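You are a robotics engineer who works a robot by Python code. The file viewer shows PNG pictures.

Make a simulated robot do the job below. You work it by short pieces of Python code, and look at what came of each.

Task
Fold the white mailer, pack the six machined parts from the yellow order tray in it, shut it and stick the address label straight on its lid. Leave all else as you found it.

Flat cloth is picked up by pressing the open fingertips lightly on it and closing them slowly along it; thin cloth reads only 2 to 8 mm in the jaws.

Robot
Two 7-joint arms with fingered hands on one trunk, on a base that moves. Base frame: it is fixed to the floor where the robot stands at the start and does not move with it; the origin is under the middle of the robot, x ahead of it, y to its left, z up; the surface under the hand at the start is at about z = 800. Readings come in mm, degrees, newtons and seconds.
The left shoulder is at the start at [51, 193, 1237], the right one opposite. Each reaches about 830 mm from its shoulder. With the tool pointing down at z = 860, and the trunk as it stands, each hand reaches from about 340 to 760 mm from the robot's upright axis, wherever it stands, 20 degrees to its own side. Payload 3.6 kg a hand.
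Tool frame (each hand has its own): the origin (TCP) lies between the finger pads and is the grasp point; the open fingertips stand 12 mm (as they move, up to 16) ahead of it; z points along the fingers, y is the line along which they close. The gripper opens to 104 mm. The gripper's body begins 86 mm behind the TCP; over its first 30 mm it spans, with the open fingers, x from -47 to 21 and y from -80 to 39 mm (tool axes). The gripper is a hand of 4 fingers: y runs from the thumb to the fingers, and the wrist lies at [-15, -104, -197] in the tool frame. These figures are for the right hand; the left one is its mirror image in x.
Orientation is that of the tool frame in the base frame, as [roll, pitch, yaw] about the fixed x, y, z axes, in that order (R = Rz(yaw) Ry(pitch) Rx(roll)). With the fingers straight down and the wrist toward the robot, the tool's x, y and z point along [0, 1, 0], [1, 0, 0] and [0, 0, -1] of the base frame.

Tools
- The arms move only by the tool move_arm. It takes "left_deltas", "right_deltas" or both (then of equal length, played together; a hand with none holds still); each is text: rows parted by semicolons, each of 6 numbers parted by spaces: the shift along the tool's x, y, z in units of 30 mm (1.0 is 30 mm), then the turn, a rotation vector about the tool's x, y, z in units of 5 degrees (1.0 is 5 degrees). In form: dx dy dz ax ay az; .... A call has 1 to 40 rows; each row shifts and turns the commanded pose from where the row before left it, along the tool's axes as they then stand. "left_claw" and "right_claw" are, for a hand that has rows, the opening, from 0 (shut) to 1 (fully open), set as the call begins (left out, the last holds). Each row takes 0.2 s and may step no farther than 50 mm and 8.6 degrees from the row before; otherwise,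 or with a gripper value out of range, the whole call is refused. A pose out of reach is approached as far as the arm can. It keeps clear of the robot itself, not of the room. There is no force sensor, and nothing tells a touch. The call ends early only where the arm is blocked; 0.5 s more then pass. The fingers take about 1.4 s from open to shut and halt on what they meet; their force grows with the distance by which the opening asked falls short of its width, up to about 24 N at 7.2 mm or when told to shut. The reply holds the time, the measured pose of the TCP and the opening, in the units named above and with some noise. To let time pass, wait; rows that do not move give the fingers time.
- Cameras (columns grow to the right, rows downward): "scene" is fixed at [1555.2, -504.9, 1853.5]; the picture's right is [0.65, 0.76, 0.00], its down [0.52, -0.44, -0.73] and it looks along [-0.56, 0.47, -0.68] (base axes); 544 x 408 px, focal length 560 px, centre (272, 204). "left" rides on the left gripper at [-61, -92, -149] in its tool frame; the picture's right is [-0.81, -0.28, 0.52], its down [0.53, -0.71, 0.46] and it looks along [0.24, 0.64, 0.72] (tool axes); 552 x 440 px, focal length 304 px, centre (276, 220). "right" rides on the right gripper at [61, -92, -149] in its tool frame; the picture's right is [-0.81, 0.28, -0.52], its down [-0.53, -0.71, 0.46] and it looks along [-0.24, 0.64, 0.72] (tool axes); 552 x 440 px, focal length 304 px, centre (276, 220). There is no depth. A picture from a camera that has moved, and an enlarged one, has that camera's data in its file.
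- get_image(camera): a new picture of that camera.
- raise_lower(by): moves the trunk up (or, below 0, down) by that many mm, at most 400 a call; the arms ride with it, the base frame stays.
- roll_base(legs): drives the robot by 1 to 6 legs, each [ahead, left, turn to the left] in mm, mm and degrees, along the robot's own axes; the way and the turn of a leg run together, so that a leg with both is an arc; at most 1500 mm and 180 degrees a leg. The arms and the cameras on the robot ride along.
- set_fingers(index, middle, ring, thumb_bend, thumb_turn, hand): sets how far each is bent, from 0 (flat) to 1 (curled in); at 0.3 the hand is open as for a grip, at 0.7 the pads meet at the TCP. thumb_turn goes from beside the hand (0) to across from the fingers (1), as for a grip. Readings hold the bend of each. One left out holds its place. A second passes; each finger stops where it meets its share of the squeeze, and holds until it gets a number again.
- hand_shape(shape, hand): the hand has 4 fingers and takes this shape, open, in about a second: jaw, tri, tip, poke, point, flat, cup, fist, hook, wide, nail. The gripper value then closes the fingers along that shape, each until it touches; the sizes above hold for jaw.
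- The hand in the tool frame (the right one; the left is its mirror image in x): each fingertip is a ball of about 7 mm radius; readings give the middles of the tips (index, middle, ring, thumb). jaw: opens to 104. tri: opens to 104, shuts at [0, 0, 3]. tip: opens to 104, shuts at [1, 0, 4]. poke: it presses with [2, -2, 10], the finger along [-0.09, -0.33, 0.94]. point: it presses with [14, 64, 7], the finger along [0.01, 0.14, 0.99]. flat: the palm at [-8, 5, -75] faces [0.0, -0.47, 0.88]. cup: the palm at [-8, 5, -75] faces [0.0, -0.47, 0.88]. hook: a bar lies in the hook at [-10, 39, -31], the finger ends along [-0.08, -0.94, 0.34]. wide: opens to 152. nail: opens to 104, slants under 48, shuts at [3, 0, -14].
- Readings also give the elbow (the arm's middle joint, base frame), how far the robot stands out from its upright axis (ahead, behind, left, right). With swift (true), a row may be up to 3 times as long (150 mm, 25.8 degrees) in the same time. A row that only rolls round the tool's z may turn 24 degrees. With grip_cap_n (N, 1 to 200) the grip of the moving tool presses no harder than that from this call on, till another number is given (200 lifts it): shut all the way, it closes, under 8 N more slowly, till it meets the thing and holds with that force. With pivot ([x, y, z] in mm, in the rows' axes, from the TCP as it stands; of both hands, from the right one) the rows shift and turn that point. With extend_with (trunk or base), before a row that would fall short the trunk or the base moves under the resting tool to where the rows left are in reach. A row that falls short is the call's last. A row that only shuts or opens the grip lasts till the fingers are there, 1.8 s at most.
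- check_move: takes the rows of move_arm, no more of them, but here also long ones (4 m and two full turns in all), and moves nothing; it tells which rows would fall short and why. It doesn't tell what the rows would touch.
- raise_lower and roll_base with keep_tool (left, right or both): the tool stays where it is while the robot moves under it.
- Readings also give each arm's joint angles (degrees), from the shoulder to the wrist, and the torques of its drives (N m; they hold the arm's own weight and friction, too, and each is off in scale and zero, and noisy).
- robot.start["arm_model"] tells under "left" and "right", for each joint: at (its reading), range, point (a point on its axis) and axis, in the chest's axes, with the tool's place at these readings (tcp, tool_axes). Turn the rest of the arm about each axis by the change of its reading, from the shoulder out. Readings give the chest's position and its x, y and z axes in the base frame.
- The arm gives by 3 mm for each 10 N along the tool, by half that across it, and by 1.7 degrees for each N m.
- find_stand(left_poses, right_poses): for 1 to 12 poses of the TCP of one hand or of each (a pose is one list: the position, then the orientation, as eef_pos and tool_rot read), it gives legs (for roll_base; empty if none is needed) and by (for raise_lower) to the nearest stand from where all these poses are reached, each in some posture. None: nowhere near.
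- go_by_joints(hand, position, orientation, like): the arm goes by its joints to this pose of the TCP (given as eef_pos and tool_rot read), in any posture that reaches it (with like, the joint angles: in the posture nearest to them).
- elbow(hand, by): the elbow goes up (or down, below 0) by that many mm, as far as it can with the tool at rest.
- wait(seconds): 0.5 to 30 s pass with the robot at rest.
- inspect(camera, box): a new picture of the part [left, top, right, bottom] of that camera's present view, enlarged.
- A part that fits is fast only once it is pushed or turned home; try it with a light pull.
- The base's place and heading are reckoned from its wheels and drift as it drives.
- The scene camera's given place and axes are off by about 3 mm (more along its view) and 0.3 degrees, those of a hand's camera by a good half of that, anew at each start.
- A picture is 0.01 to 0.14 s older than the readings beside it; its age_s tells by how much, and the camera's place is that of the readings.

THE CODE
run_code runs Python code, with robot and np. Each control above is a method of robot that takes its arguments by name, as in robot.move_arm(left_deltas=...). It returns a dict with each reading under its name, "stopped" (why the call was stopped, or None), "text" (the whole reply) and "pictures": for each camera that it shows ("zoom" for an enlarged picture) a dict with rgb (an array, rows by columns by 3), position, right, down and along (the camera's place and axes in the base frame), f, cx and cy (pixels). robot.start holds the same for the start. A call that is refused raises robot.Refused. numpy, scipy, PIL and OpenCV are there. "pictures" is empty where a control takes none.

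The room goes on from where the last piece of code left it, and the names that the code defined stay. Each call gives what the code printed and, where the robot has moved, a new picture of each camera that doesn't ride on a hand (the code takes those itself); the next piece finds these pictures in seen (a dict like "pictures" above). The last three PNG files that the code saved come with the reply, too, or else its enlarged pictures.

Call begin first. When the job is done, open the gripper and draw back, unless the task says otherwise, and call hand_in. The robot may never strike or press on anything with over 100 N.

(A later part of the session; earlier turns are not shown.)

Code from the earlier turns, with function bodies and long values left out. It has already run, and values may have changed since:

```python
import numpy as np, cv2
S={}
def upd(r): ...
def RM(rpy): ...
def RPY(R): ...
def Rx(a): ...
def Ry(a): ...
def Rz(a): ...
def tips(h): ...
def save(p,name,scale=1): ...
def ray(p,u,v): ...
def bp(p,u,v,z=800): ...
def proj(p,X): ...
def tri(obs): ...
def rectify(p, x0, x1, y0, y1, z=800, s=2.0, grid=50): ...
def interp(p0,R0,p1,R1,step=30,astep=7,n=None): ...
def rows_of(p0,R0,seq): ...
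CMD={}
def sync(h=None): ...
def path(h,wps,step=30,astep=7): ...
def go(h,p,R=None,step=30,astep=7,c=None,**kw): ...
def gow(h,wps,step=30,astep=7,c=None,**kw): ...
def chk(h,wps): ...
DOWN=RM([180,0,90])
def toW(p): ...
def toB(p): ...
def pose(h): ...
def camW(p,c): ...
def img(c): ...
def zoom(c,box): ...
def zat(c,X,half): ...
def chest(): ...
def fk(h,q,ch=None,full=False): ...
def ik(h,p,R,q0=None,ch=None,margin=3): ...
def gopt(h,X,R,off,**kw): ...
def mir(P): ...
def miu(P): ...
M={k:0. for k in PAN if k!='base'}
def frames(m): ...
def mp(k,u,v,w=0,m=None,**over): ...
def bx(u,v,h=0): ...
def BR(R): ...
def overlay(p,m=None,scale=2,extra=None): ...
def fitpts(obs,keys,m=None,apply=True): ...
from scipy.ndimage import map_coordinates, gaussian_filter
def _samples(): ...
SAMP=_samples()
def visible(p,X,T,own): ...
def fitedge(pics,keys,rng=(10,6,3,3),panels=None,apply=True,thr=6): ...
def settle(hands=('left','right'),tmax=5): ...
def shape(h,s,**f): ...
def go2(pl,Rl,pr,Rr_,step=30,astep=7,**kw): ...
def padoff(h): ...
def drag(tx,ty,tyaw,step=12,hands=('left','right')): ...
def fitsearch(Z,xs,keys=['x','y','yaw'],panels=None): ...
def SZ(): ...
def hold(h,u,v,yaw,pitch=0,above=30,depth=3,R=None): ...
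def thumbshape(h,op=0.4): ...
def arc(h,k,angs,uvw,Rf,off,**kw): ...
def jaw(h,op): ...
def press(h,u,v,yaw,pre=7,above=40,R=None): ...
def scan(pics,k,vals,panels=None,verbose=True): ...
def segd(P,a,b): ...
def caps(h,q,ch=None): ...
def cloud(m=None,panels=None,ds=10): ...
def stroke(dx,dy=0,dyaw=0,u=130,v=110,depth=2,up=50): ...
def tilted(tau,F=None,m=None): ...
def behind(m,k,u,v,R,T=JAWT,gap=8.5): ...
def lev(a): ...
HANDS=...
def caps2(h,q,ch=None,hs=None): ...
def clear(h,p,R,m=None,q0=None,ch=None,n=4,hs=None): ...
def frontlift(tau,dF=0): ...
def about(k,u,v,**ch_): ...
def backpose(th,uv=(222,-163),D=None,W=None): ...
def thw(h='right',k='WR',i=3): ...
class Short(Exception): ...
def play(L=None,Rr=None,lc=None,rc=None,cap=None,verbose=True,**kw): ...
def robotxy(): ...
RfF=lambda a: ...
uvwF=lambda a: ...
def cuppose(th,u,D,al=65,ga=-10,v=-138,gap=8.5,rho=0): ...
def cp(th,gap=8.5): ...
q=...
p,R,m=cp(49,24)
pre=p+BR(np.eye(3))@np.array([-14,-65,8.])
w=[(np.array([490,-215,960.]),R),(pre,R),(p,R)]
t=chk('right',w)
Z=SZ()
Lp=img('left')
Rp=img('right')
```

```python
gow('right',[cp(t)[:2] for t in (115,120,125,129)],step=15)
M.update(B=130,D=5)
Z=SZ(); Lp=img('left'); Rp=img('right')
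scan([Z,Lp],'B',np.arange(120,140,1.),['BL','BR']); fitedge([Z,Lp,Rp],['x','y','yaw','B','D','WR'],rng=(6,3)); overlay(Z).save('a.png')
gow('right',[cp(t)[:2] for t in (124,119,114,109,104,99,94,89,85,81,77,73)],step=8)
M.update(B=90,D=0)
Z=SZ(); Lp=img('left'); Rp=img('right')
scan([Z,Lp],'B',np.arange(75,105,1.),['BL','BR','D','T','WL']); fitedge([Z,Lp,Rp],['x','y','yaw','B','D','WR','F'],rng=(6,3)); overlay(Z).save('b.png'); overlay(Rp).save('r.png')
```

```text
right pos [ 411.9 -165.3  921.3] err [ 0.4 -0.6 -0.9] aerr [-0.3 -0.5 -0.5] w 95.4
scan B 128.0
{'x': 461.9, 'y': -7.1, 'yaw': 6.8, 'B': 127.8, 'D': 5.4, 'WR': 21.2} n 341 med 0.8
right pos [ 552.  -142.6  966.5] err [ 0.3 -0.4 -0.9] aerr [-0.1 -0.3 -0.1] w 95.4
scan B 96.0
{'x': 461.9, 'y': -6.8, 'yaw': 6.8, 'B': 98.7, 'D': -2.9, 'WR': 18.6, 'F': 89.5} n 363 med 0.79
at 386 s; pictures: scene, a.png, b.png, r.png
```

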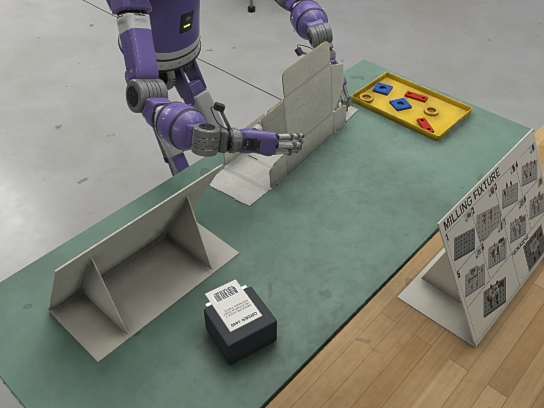

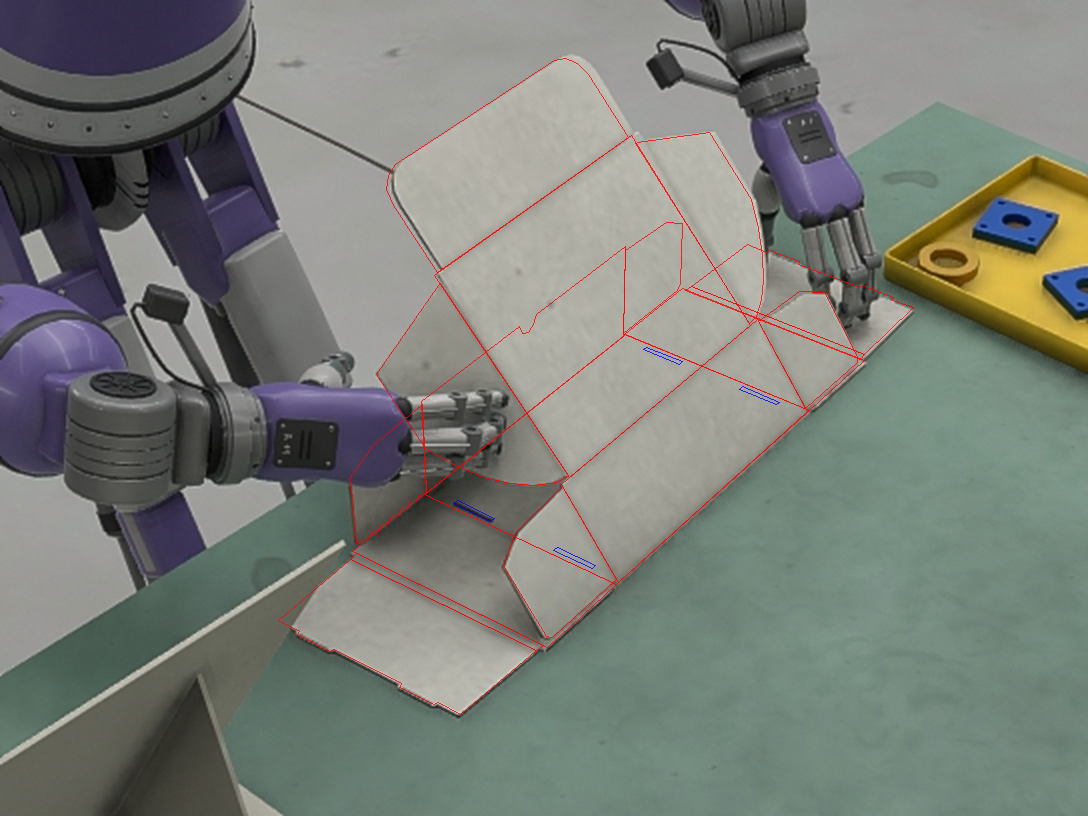

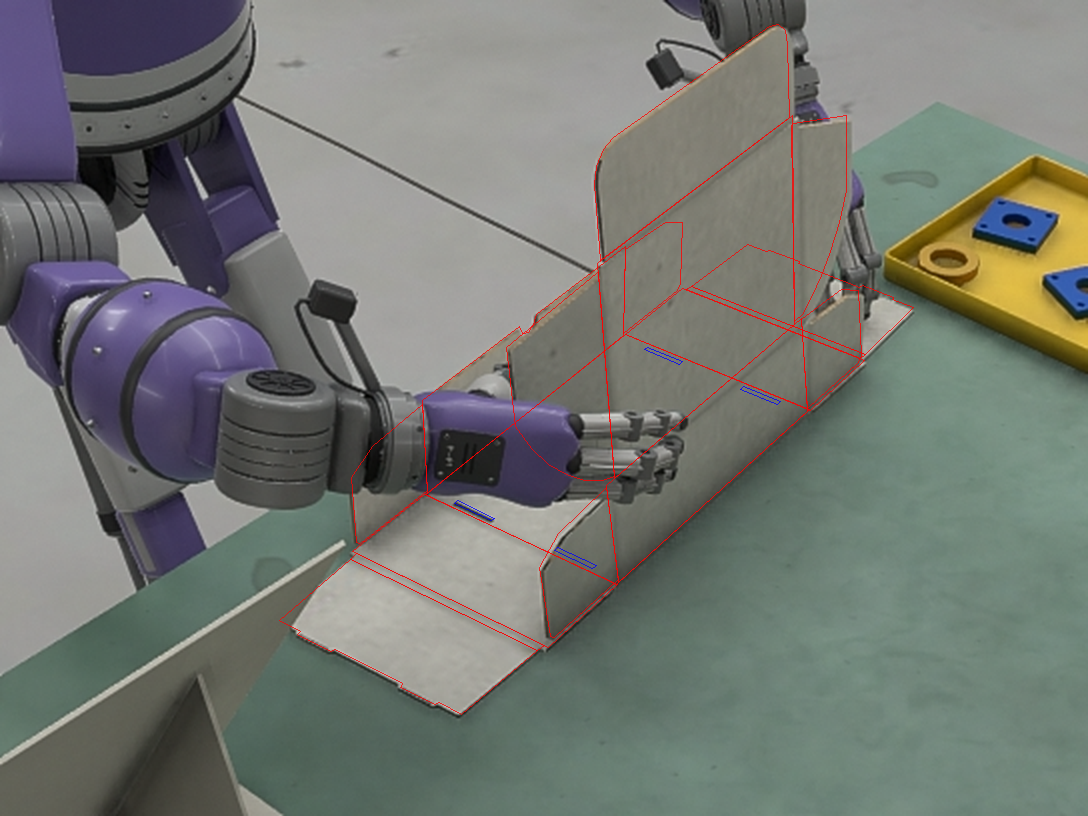

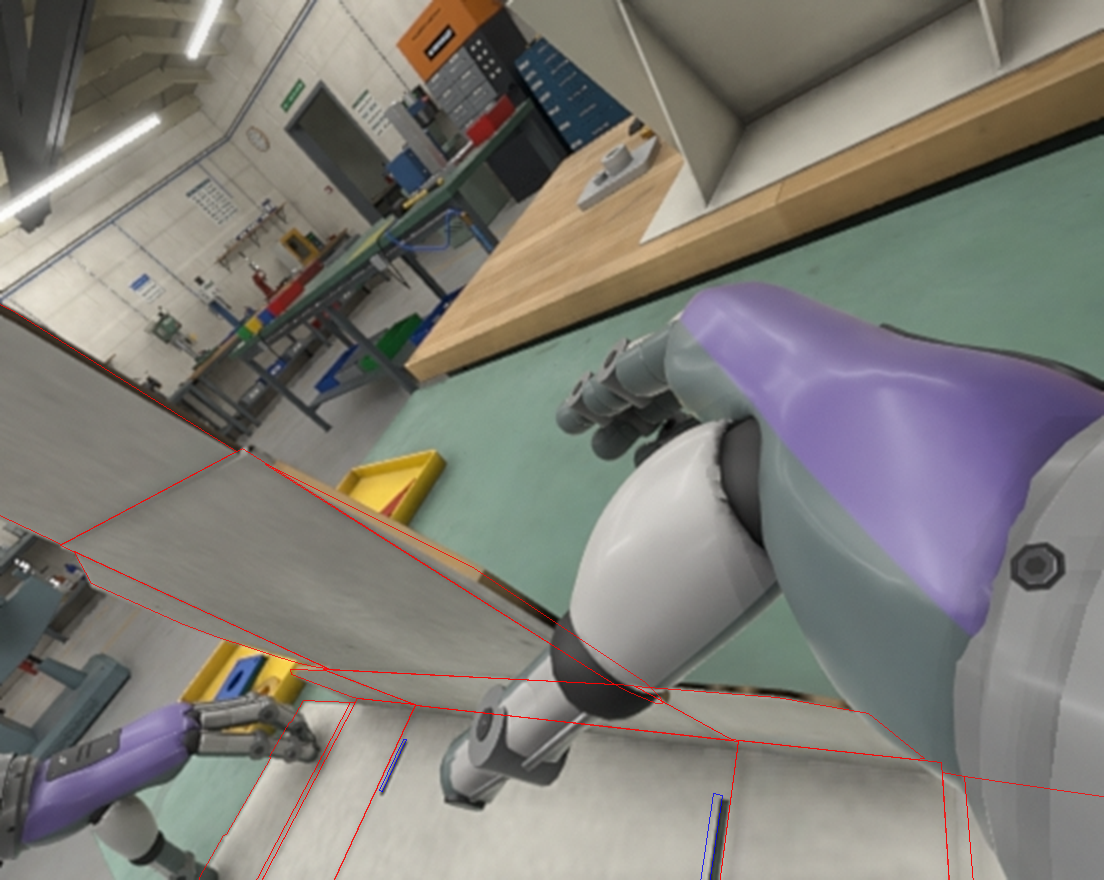

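```python
M.update(B=96,D=0.5); fitedge([Z,Lp,Rp],['B','D','WR'],rng=(3,3))
THJ=np.array(S['right_fingertips'][3]); Rn=BR(Rz(-5)@Rx(72)@DOWN)
def nud(B,W): return mp('WR',255,-168,9,B=B,WR=W,D=0)-Rn@THJ
gow('right',[(nud(100,19),Rn)],step=10)
gow('right',[(nud(b,14),Rn) for b in (96,92,88,85,83)],step=5)
gow('right',[(nud(b,14),Rn) for b in (86,90,94,99)],step=6)
Z=SZ(); Lp=img('left'); Rp=img('right'); M['B']=90
scan([Z,Lp],'B',np.arange(80,100,1.),['BL','BR','D','T','WL']); fitedge([Z,Lp,Rp],['x','y','yaw','B','WR','F'],rng=(5,3)); overlay(Z).save('b.png')
```

```text
{'B': 98.0, 'D': -2.0, 'WR': 18.2} n 346 med 0.77
right pos [ 570.1 -165.   964.3] err [ 0.4 -0.9 -1.2] aerr [-0.1 -0.3 -0.2] w 95.4
right pos [ 624.  -158.4  972.9] err [ 0.2  1.3 -1.1] aerr [-0.2 -0.4 -0.1] w 95.4
right pos [ 578.1 -164.3  965.4] err [ 1.2  1.1 -1.7] aerr [-0.3 -0.4 -0.2] w 95.4
scan B 82.0
{'x': 461.9, 'y': -6.9, 'yaw': 6.8, 'B': 82.3, 'WR': 16.0, 'F': 89.7} n 393 med 0.68
at 395 s; pictures: scene, b.png
```

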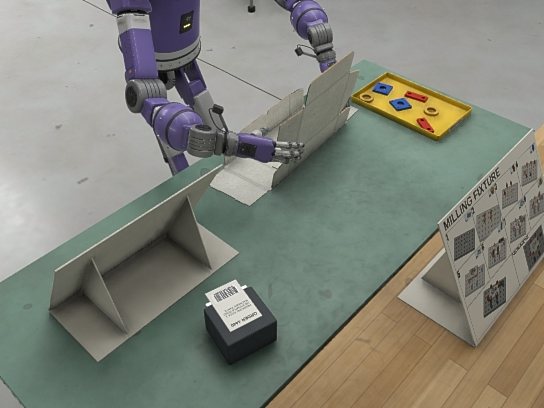

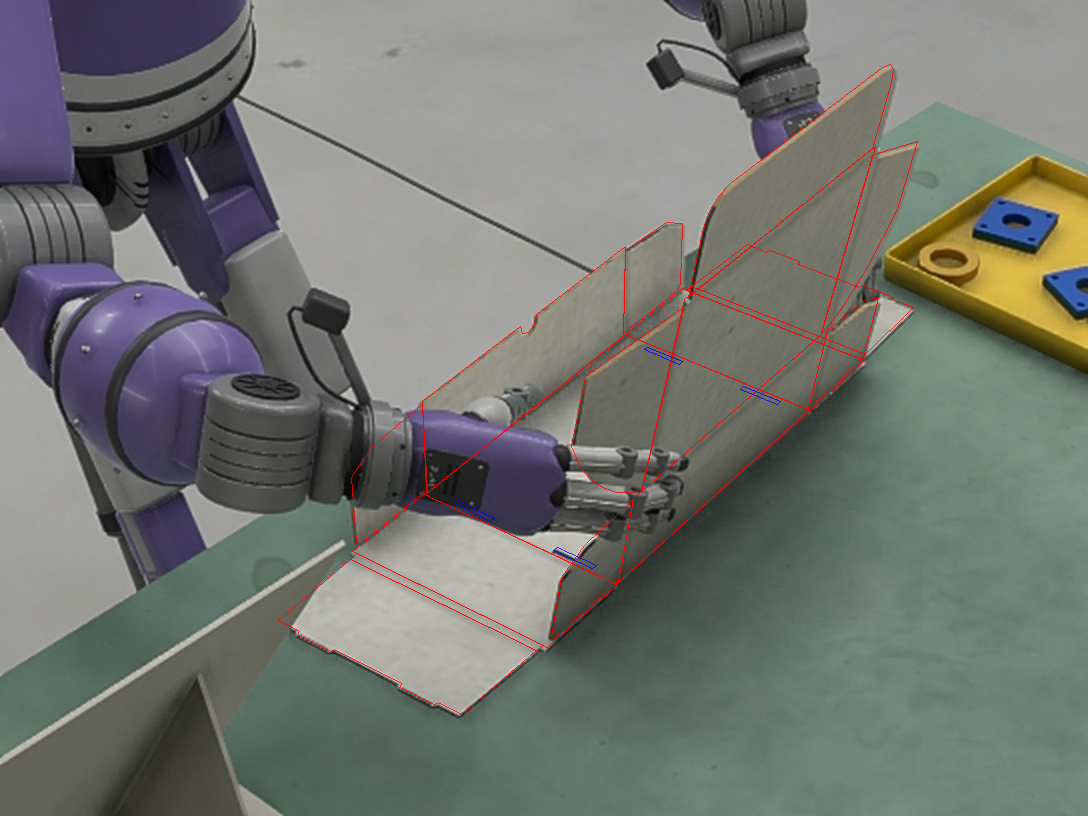

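```python
def backpush(top):
    gow('right',[cp(t)[:2] for t in list(np.arange(76,top,7))+[top]],step=15)
    gow('right',[cp(t)[:2] for t in np.arange(top-5,72,-5)],step=8)
    Z=SZ(); Lp=img('left'); Rp=img('right'); M.update(B=90,D=0)
    scan([Z,Lp],'B',np.arange(76,100,1.),['BL','BR','D','T','WL']); fitedge([Z,Lp,Rp],['x','y','yaw','B','D','WR','F'],rng=(4,3)); overlay(Z).save('b.png')
backpush(112)
```

```text
right pos [ 442.  -158.8  949.7] err [ 0.1  1.7 -0.9] aerr [-0.3 -0.4 -0.6] w 95.4
right pos [ 542.3 -144.5  971.4] err [ 1.5 -0.1 -0.2] aerr [-0.1 -0.4 -0.2] w 95.4
scan B 97.0
{'x': 462.7, 'y': -6.7, 'yaw': 6.7, 'B': 97.4, 'D': -0.1, 'WR': 19.8, 'F': 89.2} n 367 med 0.69
at 405 s; pictures: scene, b.png
```

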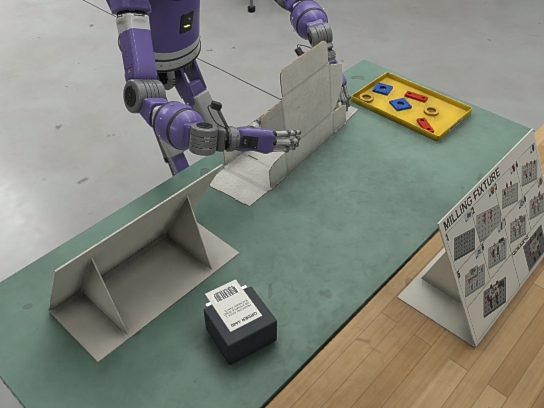

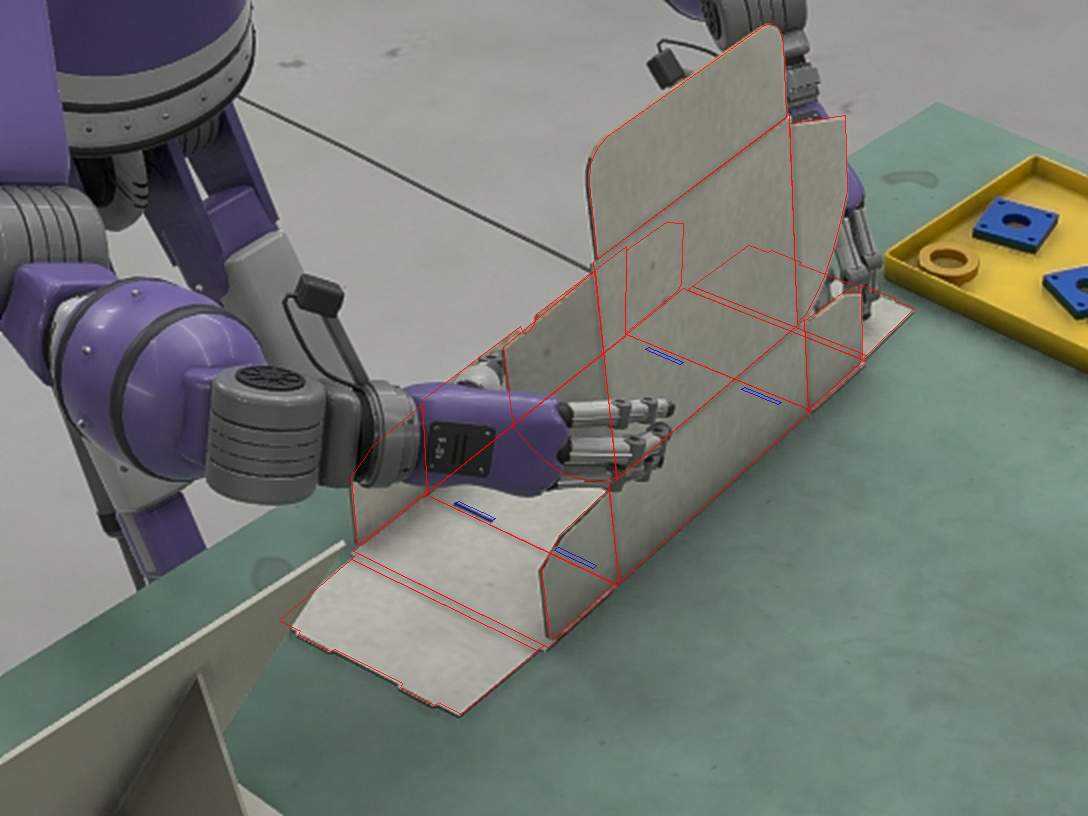

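```python
gow('right',[(nud(100,19),Rn)],step=10)
gow('right',[(nud(b,18.5),Rn) for b in (97,95,93,91.5)],step=4)
def meas(keys,rng=(4,3),sc=None,fn='b.png'):
    global Z,Lp,Rp
    Z=SZ(); Lp=img('left'); Rp=img('right')
    for k,vals,pan in (sc or []): scan([Z,Lp,Rp],k,np.array(vals,float),pan)
    fitedge([Z,Lp,Rp],keys,rng=rng)
    if fn: overlay(Z).save(fn)
meas(['x','y','yaw','B','D','WR','F'],sc=[('B',np.arange(80,100),['BL','BR','D','T','WL'])])
```

```text
right pos [ 569.4 -165.6  964.2] err [-0.7 -1.4 -1.3] aerr [-0.2 -0.3 -0.2] w 95.4
right pos [ 596.1 -162.2  971.6] err [ 1.  -0.6 -0.3] aerr [-0.2 -0.3 -0.2] w 95.4
scan B 87.0
{'x': 462.9, 'y': -6.9, 'yaw': 6.5, 'B': 87.3, 'D': -1.1, 'WR': 20.4, 'F': 89.0} n 326 med 0.52
at 411 s; pictures: scene, b.png
```

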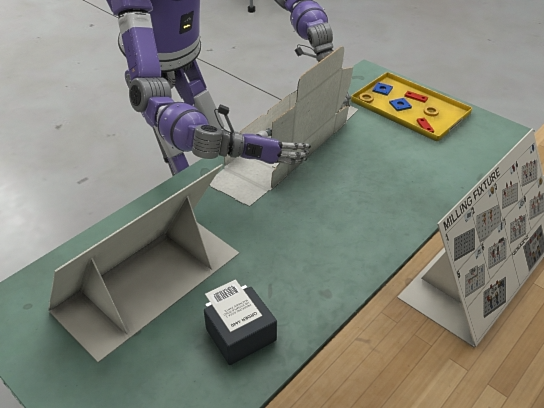

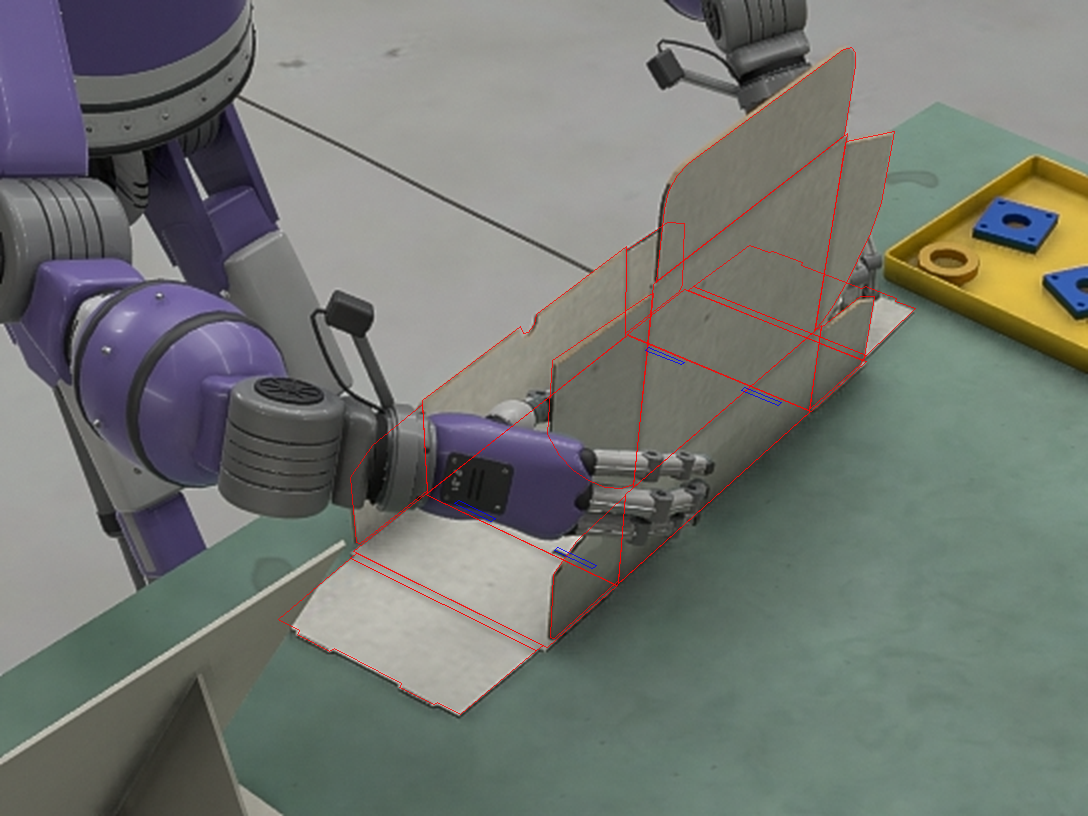

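```python
lib8=r'''
HANDS['flat']=dict(f=HANDS['thumb']['f'],t=[(18,-38,-98),(36,-2,-76),(42,30,-58),(41,57,-47)])
def handcaps(h,p,R,hs):
    s=1 if h=='right' else -1; T=lambda a:p+R@np.array([s*a[0],a[1],a[2]],float); H=HANDS[hs] if isinstance(hs,str) else hs; C={}
    for nm,F in zip(('idx','mid','ring'),H['f']):
        for i in range(len(F)-1): C[nm+str(i)]=(T(F[i]),T(F[i+1]),7.3)
    t=H['t']
    for i,r in zip(range(3),(14,10,7.3)): C['th'+str(i)]=(T(t[i]),T(t[i+1]),r)
    C['palmA']=(T((8,-35,-112)),T((8,22,-72)),17); C['palmB']=(T((-30,-35,-112)),T((-30,22,-72)),17)
    return C
def touch(h,m,k,uv,R,off,hs,side=-1,start=70,gap=1.5):
    "slide the hand along the normal of panel k until it touches; off is the tool point that aims at uv"
    s=1 if h=='right' else -1; off=np.array(off,float)*[s,1,1]
    Rk,tk=frames(m)[k]; n=Rk[:,2]*side; X=Rk@np.array([*uv,0.])+tk; P=cloud(m,[k],ds=3)[k]; d=start
    for it in range(60):
        p=X+n*d-R@off; ds={c:segd(P,a,b).min()-r for c,(a,b,r) in handcaps(h,p,R,hs).items()}; c=min(ds,key=ds.get)
        if ds[c]<gap+0.3 or d<-30: break
        d-=max(0.3,ds[c]-gap)
    return p,c
'''
open('lib8.py','w').write(lib8); exec(lib8)
MID=(-11,106,-19)
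def earpose(h,k,phi,gap=1.5):
    s=1 if h=='right' else -1; m=dict(M); m[k]=phi
    if k[0]=='B':
        yaw=np.interp(phi,[0,50,130],[58,70,70]); pit=np.interp(phi,[0,60],[8,12]); rad=np.interp(phi,[0,45,90,130],[55,55,58,58]); hh=26
    else:
        yaw=np.interp(phi,[0,60,130],[25,65,95]); pit=12; rad=np.interp(phi,[0,60,130],[62,60,64]); hh=38
    R=BR(Rz(s*yaw)@Ry(pit)@DOWN); u=(85+hh)*(1 if k[0]=='B' else -1)
    p,c=touch(h,m,k,(u,-s*(124.5+rad)),R,MID,'flat',gap=gap); return p,R,m,c
for k in('BR','FR'):
    q=np.array([50,25,-30,80,60,-60,-20.])
    for phi in (0,20,45,70,90,110,132):
        p,R,m,c=earpose('right',k,phi); o=clear('right',p,R,m,q,hs='flat',n=6); q=o[0]; print(k,phi,c,p,o)
```

```text
BR 0 th2 [ 582.17 -259.93  820.16] (array([ 75.,  23., -32.,  35.,  66., -73., -72.]), 0.0, [(-5, 'th2', 'BR'), (8, 'th1', 'BR'), (16, 'mid0', 'TAB'), (17, 'idx0', 'BR'), (22, 'ring0', 'TAB'), (23, 'palmA', 'BR')])
BR 20 idx0 [ 534.76 -279.12  825.3 ] (array([ 65.,  32., -31.,  57.,  68., -79., -67.]), 0.0, [(1, 'idx0', 'BR'), (19, 'mid0', 'TAB'), (21, 'th2', 'BR'), (25, 'ring0', 'TAB'), (38, 'palmA', 'BR'), (39, 'th1', 'BR')])
BR 45 idx0 [ 511.02 -281.51  829.99] (array([ 62.,  35., -31.,  64.,  69., -82., -69.]), 0.0, [(1, 'idx0', 'BR'), (18, 'mid0', 'BR'), (25, 'ring0', 'R'), (30, 'th2', 'BR'), (51, 'th1', 'BR'), (52, 'palmA', 'BR')])
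BR 70 idx0 [ 484.02 -263.8   833.12] (array([ 57.,  37., -31.,  76.,  69., -83., -62.]), 0.0, [(1, 'idx0', 'BR'), (9, 'mid0', 'BR'), (27, 'ring0', 'BR'), (41, 'th2', 'BR'), (46, 'th1', 'FR'), (57, 'th0', 'FR')])
BR 90 idx0 [ 470.39 -238.81  833.62] (array([ 55.,  37., -32.,  82.,  67., -83., -57.]), 0.0, [(1, 'idx0', 'BR'), (1, 'mid0', 'BR'), (14, 'ring0', 'BR'), (33, 'th1', 'FR'), (36, 'th2', 'FR'), (41, 'th0', 'FR')])
BR 110 mid0 [ 468.5  -217.93  833.6 ] (array([ 55.,  36., -33.,  84.,  66., -83., -54.]), 0.0, [(1, 'mid0', 'BR'), (7, 'ring0', 'BR'), (8, 'idx0', 'BR'), (34, 'th1', 'FR'), (36, 'th0', 'FR'), (37, 'th2', 'FR')])
BR 132 ring0 [ 473.29 -198.25  833.27] (array([ 56.,  33., -34.,  83.,  64., -82., -53.]), 0.0, [(1, 'ring0', 'BR'), (3, 'mid0', 'BR'), (19, 'idx0', 'BR'), (31, 'palmB', 'WR'), (40, 'th1', 'FR'), (43, 'th0', 'FR')])
FR 0 ring0 [ 289.94 -250.1   842.75] (array([  4.,  53.,  -7., 132.,  45., -71.,   5.]), 0.0, [(2, 'ring0', 'FR'), (4, 'mid0', 'FR'), (20, 'idx0', 'FR'), (64, 'th2', 'FR'), (69, 'palmB', 'FR'), (74, 'palmA', 'FR')])
FR 20 ring0 [ 327.01 -267.41  843.16] (array([ 15.,  55., -10., 122.,  57., -71., -14.]), 0.0, [(2, 'mid0', 'FR'), (2, 'ring0', 'FR'), (15, 'idx0', 'FR'), (58, 'th2', 'FR'), (69, 'palmB', 'FR'), (72, 'palmA', 'FR')])
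FR 45 mid0 [ 372.83 -274.19  843.56] (array([ 30.,  51., -17., 109.,  66., -77., -37.]), 0.0, [(2, 'mid0', 'FR'), (4, 'ring0', 'FR'), (12, 'idx0', 'FR'), (52, 'th2', 'FR'), (71, 'palmA', 'FR'), (71, 'palmB', 'FR')])
FR 70 mid0 [ 411.73 -264.62  843.85] (array([ 43.,  45., -23.,  97.,  69., -84., -54.]), 0.0, [(2, 'mid0', 'FR'), (7, 'ring0', 'FR'), (8, 'idx0', 'FR'), (43, 'th2', 'FR'), (65, 'th1', 'F'), (70, 'palmA', 'FR')])
FR 90 mid0 [ 432.75 -248.07  843.99] (array([ 49.,  41., -27.,  91.,  70., -88., -62.]), 0.0, [(2, 'mid0', 'FR'), (4, 'idx0', 'FR'), (11, 'ring0', 'FR'), (32, 'th2', 'F'), (54, 'th1', 'F'), (64, 'palmA', 'FR')])
FR 110 idx0 [ 447.55 -229.97  844.  ] (array([ 54.,  37., -31.,  85.,  70., -91., -69.]), 0.0, [(2, 'idx0', 'FR'), (3, 'mid0', 'FR'), (17, 'ring0', 'FR'), (22, 'th2', 'F'), (43, 'th1', 'F'), (58, 'palmA', 'FR')])
FR 132 idx0 [ 457.08 -210.66  843.93] (array([ 58.,  33., -34.,  81.,  70., -93., -76.]), 0.0, [(1, 'idx0', 'FR'), (8, 'mid0', 'FR'), (12, 'th2', 'F'), (26, 'ring0', 'FR'), (33, 'th1', 'F'), (51, 'palmA', 'F')])
at 411 s; pictures: none, as the robot has not moved
```

```python
go('right',CMD['right'][0]+[-35,0,0],None,step=10,verbose=False)
go('right',CMD['right'][0]+BR(np.eye(3))@np.array([-20,-75,0.]),None,step=20,verbose=False)
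go('right',bx(20,-270,110),BR(Rz(58)@Ry(8)@DOWN))
shape('right','flat'); sync('right')
def earpose(h,k,phi,gap=1.5,rad=None):
    s=1 if h=='right' else -1; m=dict(M); m[k]=phi
    yaw=np.interp(phi,[0,50,130],[60,70,70]); pit=np.interp(phi,[0,60],[8,12]); rad=np.interp(phi,[0,20,45,90,130],[58,55,55,58,58]) if rad is None else rad
    R=BR(Rz(s*yaw)@Ry(pit)@DOWN)
    p,c=touch(h,m,k,(85+24,-s*(124.5+rad)),R,MID,'flat',gap=gap,start=55); return p,R,m,c
for rad in (50,58,66):
    p,R,m,c=earpose('right','BR',0,gap=6,rad=rad); print(rad,c,p,clear('right',p,R,m,hs='flat',n=20)[:2],[x for x in clear('right',p,R,m,hs='flat',n=20)[2] if x[0]<45])
    Rk,tk=frames(m)['BR']; print([(Rk.T@(p+R@np.array(t)-tk)).round() for t in S['right_fingertips']])
```

```text
right pos [ 514.6 -274.3  908.7] err [ 1.2 -1.4 -1.3] aerr [-0.2 -0.2 -0. ] w 95.4
right flat [0.0, 0.0, 0.0, 0.7, 0.0] [[11.8, 96.5, -24.8], [-10.7, 106.3, -19.8], [-33.1, 96.8, -23.9], [40.8, 55.8, -47.2]]
50 idx0 [ 569.88 -258.58  818.86] (array([ 72.,  24., -30.,  42.,  65., -75., -71.]), 0.0) [(3, 'idx0', 'BR'), (7, 'th2', 'BR'), (15, 'mid0', 'TAB'), (18, 'palmA', 'BR'), (19, 'th1', 'BR'), (21, 'ring0', 'TAB'), (43, 'palmB', 'BR'), (44, 'th0', 'BR')]
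[array([ 115., -171.,  -31.]), array([ 110., -174.,  -55.]), array([ 116., -193.,  -70.]), array([ 141., -188.,   14.])]
58 idx0 [ 568.9  -266.75  818.95] (array([ 72.,  25., -29.,  42.,  65., -76., -72.]), 0.0) [(6, 'idx0', 'BR'), (9, 'th2', 'BR'), (15, 'mid0', 'TAB'), (21, 'ring0', 'TAB'), (23, 'th1', 'BR'), (24, 'palmA', 'BR')]
[array([ 115., -179.,  -29.]), array([ 110., -182.,  -53.]), array([ 116., -201.,  -68.]), array([ 141., -196.,   16.])]
66 idx0 [ 565.42 -275.19  819.15] (array([ 71.,  26., -29.,  42.,  66., -76., -72.]), 0.0) [(6, 'idx0', 'BR'), (13, 'th2', 'BR'), (15, 'mid0', 'TAB'), (21, 'ring0', 'TAB'), (30, 'th1', 'BR'), (32, 'palmA', 'BR')]
[array([ 115., -187.,  -24.]), array([ 110., -190.,  -49.]), array([ 116., -209.,  -63.]), array([ 141., -204.,   21.])]
at 423 s; pictures: scene
```

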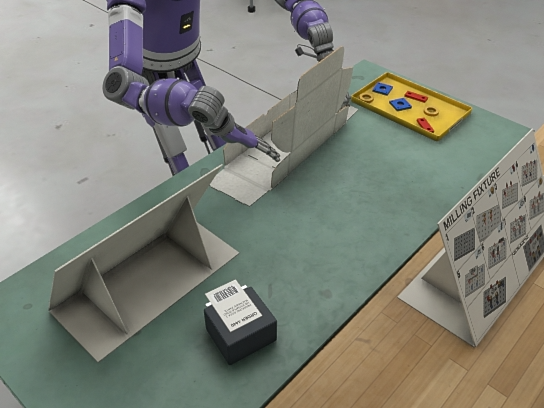

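```python
p,R,m,c=earpose('right','BR',0,gap=7,rad=58)
pre=p+BR(np.eye(3))@np.array([-14,-42,6.]); print(clear('right',pre,R,m,hs='flat',n=6))
gow('right',[(pre+[-30,0,50],R),(pre,R)],step=20); sync('right'); go('right',p,R,step=12)
gow('right',[earpose('right','BR',f)[:2] for f in (10,20,32,45,58,70)],step=12)
M['BR']=68
meas(['x','y','yaw','B','BR'],sc=[('B',np.arange(82,100),['BL','D','T','WL']),('BR',np.arange(50,80,2),['BR'])],fn='a.png'); overlay(Lp).save('l.png')
```

```text
(array([ 72.,  28., -28.,  39.,  67., -78., -77.]), 0.0, [(16, 'idx0', 'BR'), (21, 'mid0', 'TAB'), (27, 'ring0', 'TAB'), (31, 'wrist', 'STAND'), (37, 'th2', 'BR'), (39, 'flange', 'STAND')])
right pos [ 561.2 -310.8  823.2] err [-0.4 -1.  -1.7] aerr [0.  0.3 0.3] w 0.0
right pos [ 569.5 -267.9  820.3] err [-1.3 -1.4  1.4] aerr [-0.1  0.2 -0.5] w 0.0
right pos [ 484.2 -264.   832. ] err [ 0.3 -0.2  0.9] aerr [ 0.1 -0.6 -0.8] w 96.0
scan B 99.0
scan BR 72.0
{'x': 460.9, 'y': -6.1, 'yaw': 6.2, 'B': 98.6, 'BR': 68.8} n 105 med 0.75
at 429 s; pictures: scene, a.png, l.png
```

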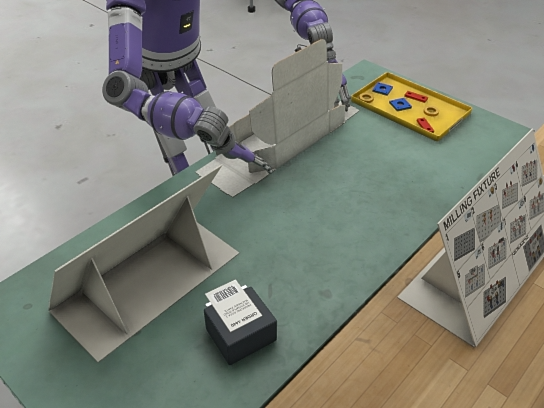

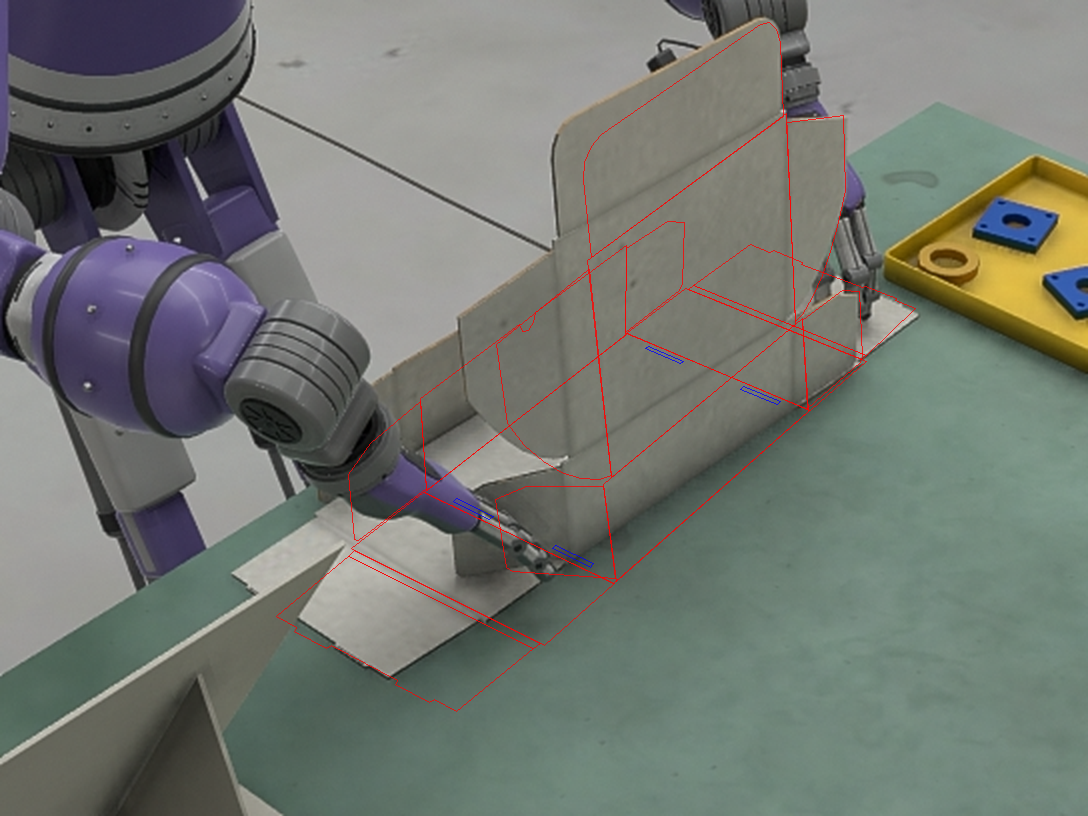

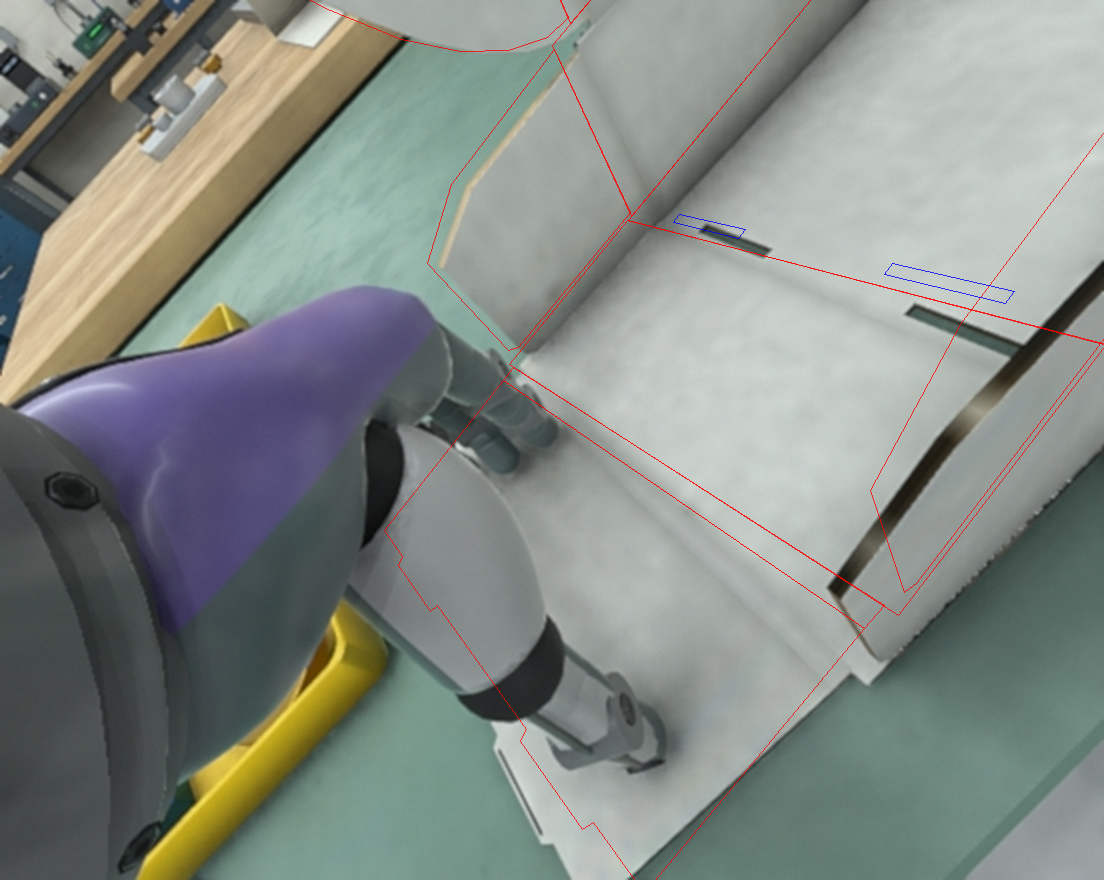

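```python
def turn_about(P,da):
    c=np.array([M['x'],M['y'],0]); P=np.array([P[0],P[1],0.]); c=P+Rz(da)@(c-P); M.update(x=c[0],y=c[1],yaw=M['yaw']+da)
def scanyaw(P,das,pics):
    m0=dict(M); best=None
    sm=[s for s in SAMP if not s[3]]; own=[s[0] for s in sm]
    G=[np.gradient(gaussian_filter(np.asarray(p['rgb']).astype(float)[...,0],1.2)) for p in pics]
    for da in das:
        M.update(m0); turn_about(P,da); T=frames(M)
        X=np.array([T[n][0]@np.r_[q,0]+T[n][1] for n,q,d,_ in sm]); X2=np.array([T[n][0]@np.r_[q+d,0]+T[n][1] for n,q,d,_ in sm]); sc=0
        for p,(gy,gx) in zip(pics,G):
            uv=proj(p,X); tv=proj(p,X2)-uv; tv/=np.linalg.norm(tv,axis=1)[:,None]+1e-9; c=[uv[:,1]-.5,uv[:,0]-.5]
            sc+=np.minimum(abs(-tv[:,1]*map_coordinates(gx,c,order=1)+tv[:,0]*map_coordinates(gy,c,order=1)),8)[visible(p,X,T,own)].sum()
        if best is None or sc>best[0]: best=(sc,da)
    M.update(m0); turn_about(P,best[1]); print('turn',best[1])
M.update(x=462.9,y=-6.9,yaw=6.5,B=94,BR=35)
scanyaw(tips('left')[0],np.arange(-12,0,0.5),[Z])
meas(['x','y','yaw','B','BR','F','D'],rng=(6,4,3),sc=[('B',np.arange(82,102),['BL','D','T','WL']),('BR',np.arange(14,70,2),['BR'])],fn='a.png'); overlay(Rp).save('r.png')
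```

```text
turn -7.0
scan B 96.0
scan BR 34.0
{'x': 434.9, 'y': -0.6, 'yaw': 0.1, 'B': 94.9, 'BR': 35.8, 'F': 88.4, 'D': 1.5} n 372 med 0.61
at 429 s; pictures: a.png, r.png
```

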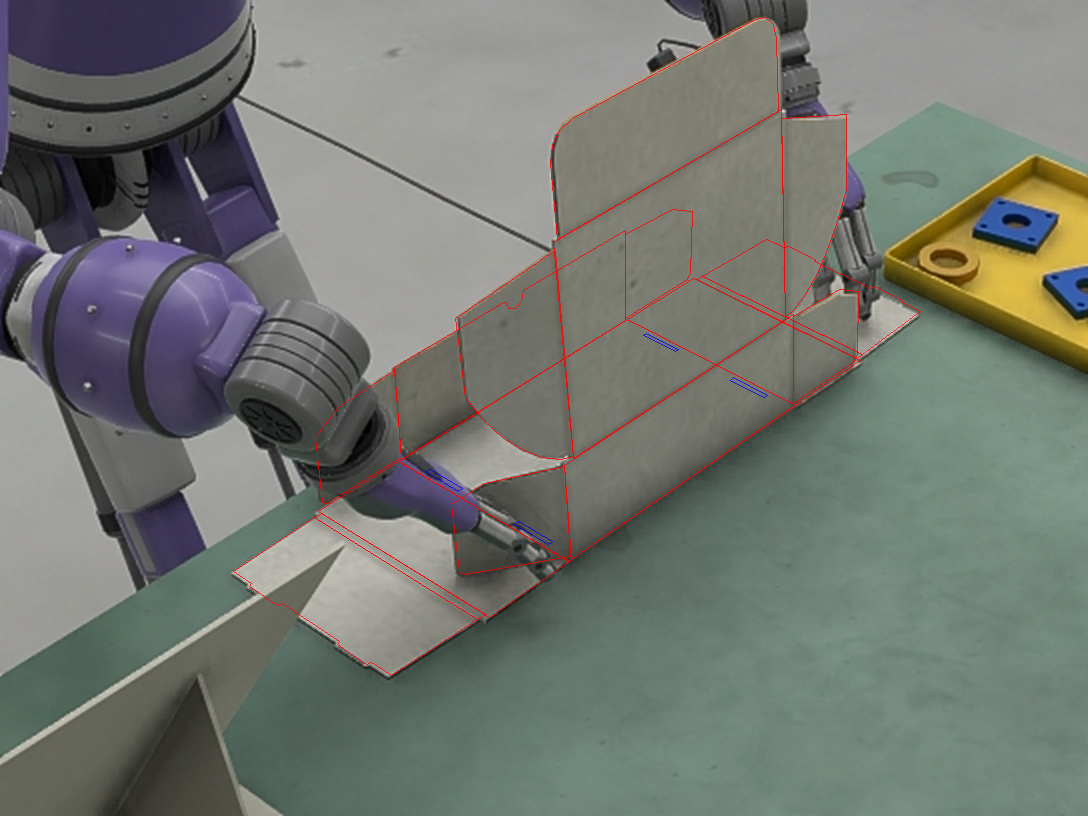

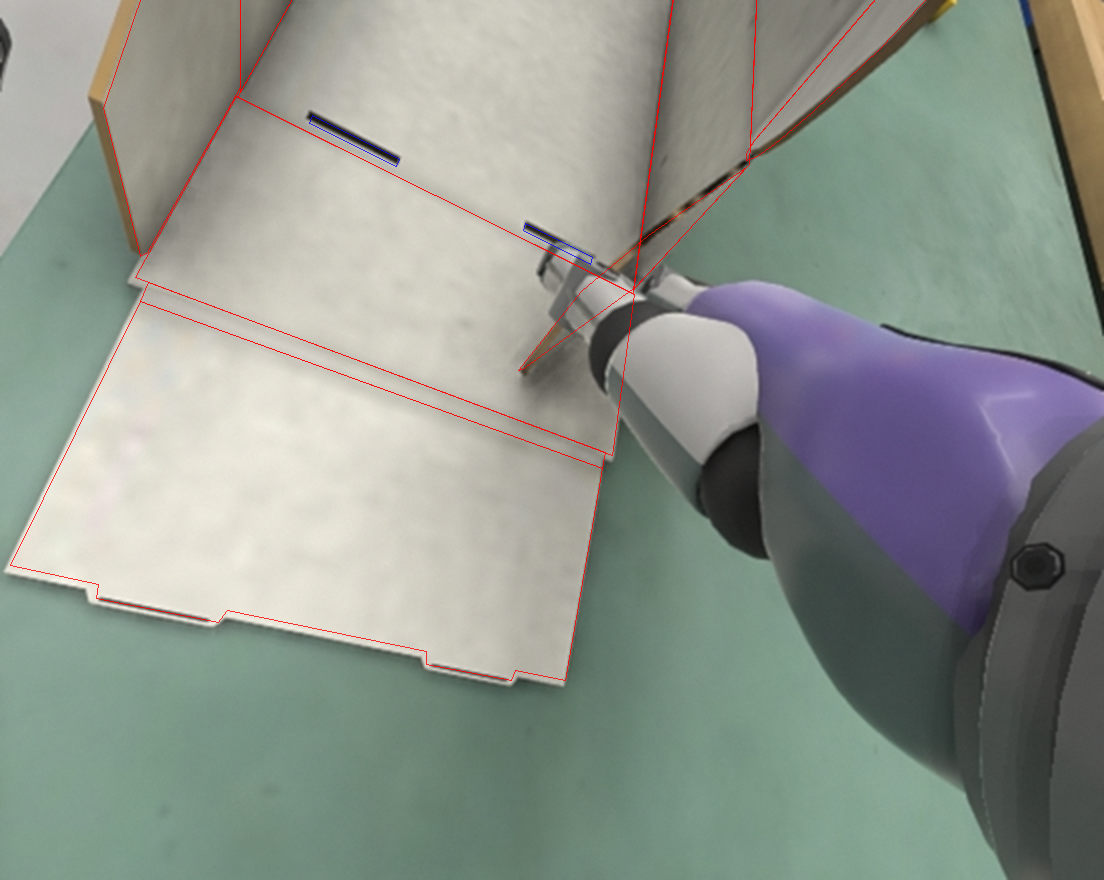

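```python
p,R,m,c=earpose('right','BR',25,gap=8); go('right',p,R,step=10)
go('left',CMD['left'][0]+[0,0,30],None,step=10,verbose=False)
go('left',bx(-15,235,100),BR(Rz(-60)@DOWN),verbose=False)
go('left',bx(-15,130,100),BR(Rz(-80)@DOWN),verbose=False)
press('left',-12,42,-82,pre=9,above=60)
meas(['x','y','yaw','B','BR','F'],rng=(6,4,3),sc=[('BR',np.arange(0,50,2),['BR'])],fn=None)
M['B']=92
gow('right',[earpose('right','BR',f)[:2] for f in (22,32,45,58,70)],step=12)
M['BR']=68
meas(['x','y','yaw','B','BR'],sc=[('B',np.arange(82,100),['BL','D','T','WL']),('BR',np.arange(50,80,2),['BR'])],fn='a.png'); overlay(Lp).save('l.png')
```

```text
right pos [ 472.2 -283.1  826.3] err [-0.6  0.1  1. ] aerr [ 0.  -0.1 -0.4] w 0.0
left pos [425.4  39.4 812.5] err [ 2.5 -2.1  7.5] aerr [-1.1 -0.8 -0.1] w 92.1
[[426.4, -15.1, 810.7], [442.7, -11.9, 811.2], [460.0, -11.2, 814.1], [418.2, 94.2, 808.1]] [53.1, 30.2, -47.4, 91.7, 69.2, -65.4, -46.6] [7.06, 3.78, 0.97, 1.58, -1.02, -0.41, -0.19]
scan BR 18.0
{'x': 436.1, 'y': -3.2, 'yaw': -0.1, 'B': 94.6, 'BR': 19.3, 'F': 87.2} n 356 med 0.55
right pos [ 423.9 -258.2  829. ] err [-1.5  2.4  1.7] aerr [-0.3 -0.1 -0.5] w 0.0
scan B 91.0
scan BR 70.0
{'x': 435.6, 'y': -3.3, 'yaw': -0.3, 'B': 91.3, 'BR': 71.8} n 361 med 0.53
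at 441 s; pictures: scene, a.png, l.png
```

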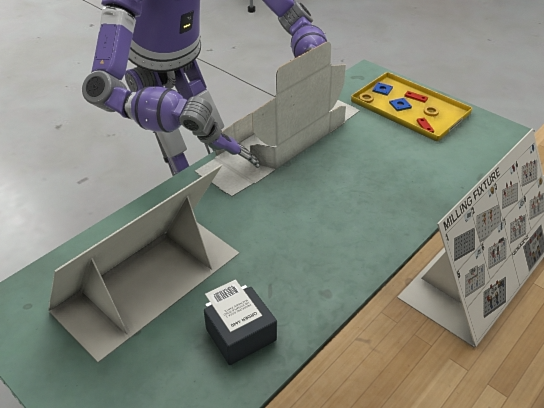

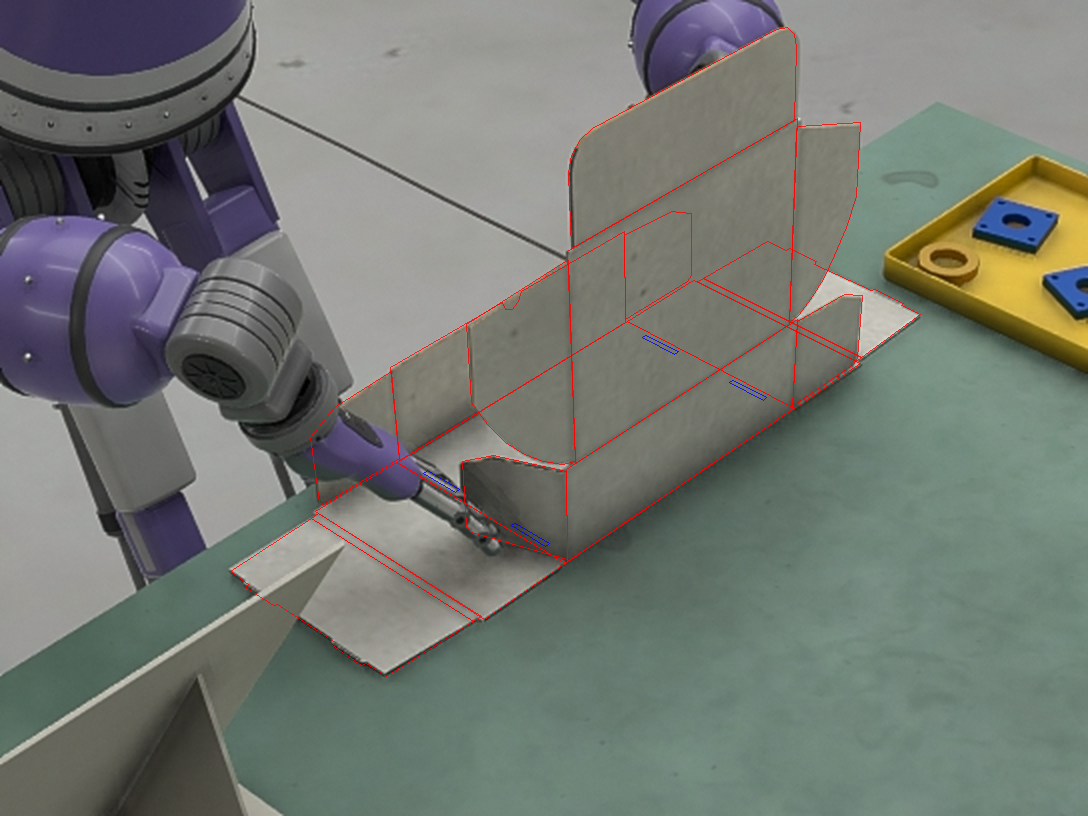

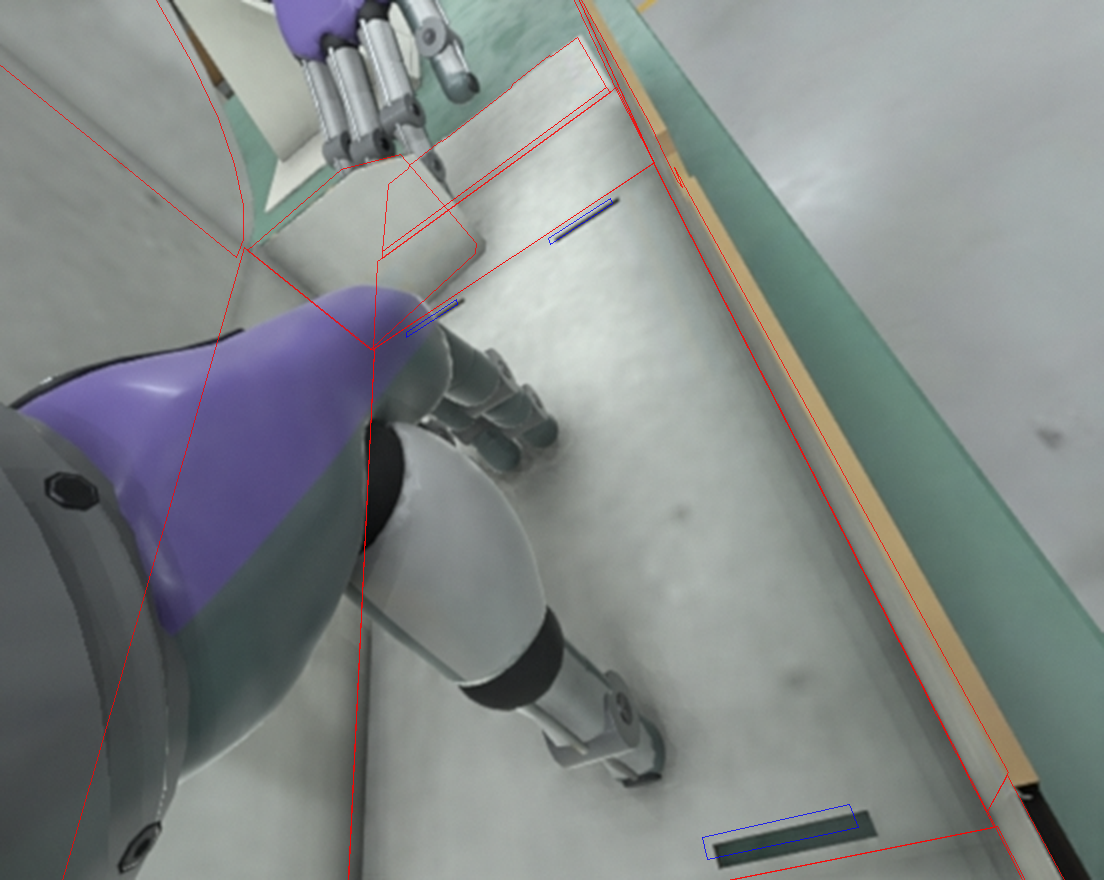

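```python
def earpush(h,k,a0,top,back=65,pf=None):
    pf=pf or earpose
    gow(h,[pf(h,k,f)[:2] for f in list(np.arange(a0,top,11))+[top]],step=12)
    gow(h,[pf(h,k,f)[:2] for f in np.arange(top-8,back-1,-9)],step=10)
    meas(['x','y','yaw','B','F',k],sc=[(k,np.arange(back-6,110,1.5),[k])],fn='a.png')
earpush('right','BR',80,115,62); overlay(Lp).save('l.png')
```

```text
right pos [ 414.8 -207.6  827.4] err [-0.8  0.9 -0.3] aerr [-0.3 -0.2 -0.4] w 0.0
right pos [ 430.1 -268.4  828.2] err [-1.3  0.9  0.2] aerr [-0.2 -0.2 -0.3] w 0.0
scan BR 75.5
{'x': 435.5, 'y': -3.7, 'yaw': -0.5, 'B': 91.1, 'F': 87.8, 'BR': 77.6} n 315 med 0.73
at 445 s; pictures: scene, a.png, l.png
```

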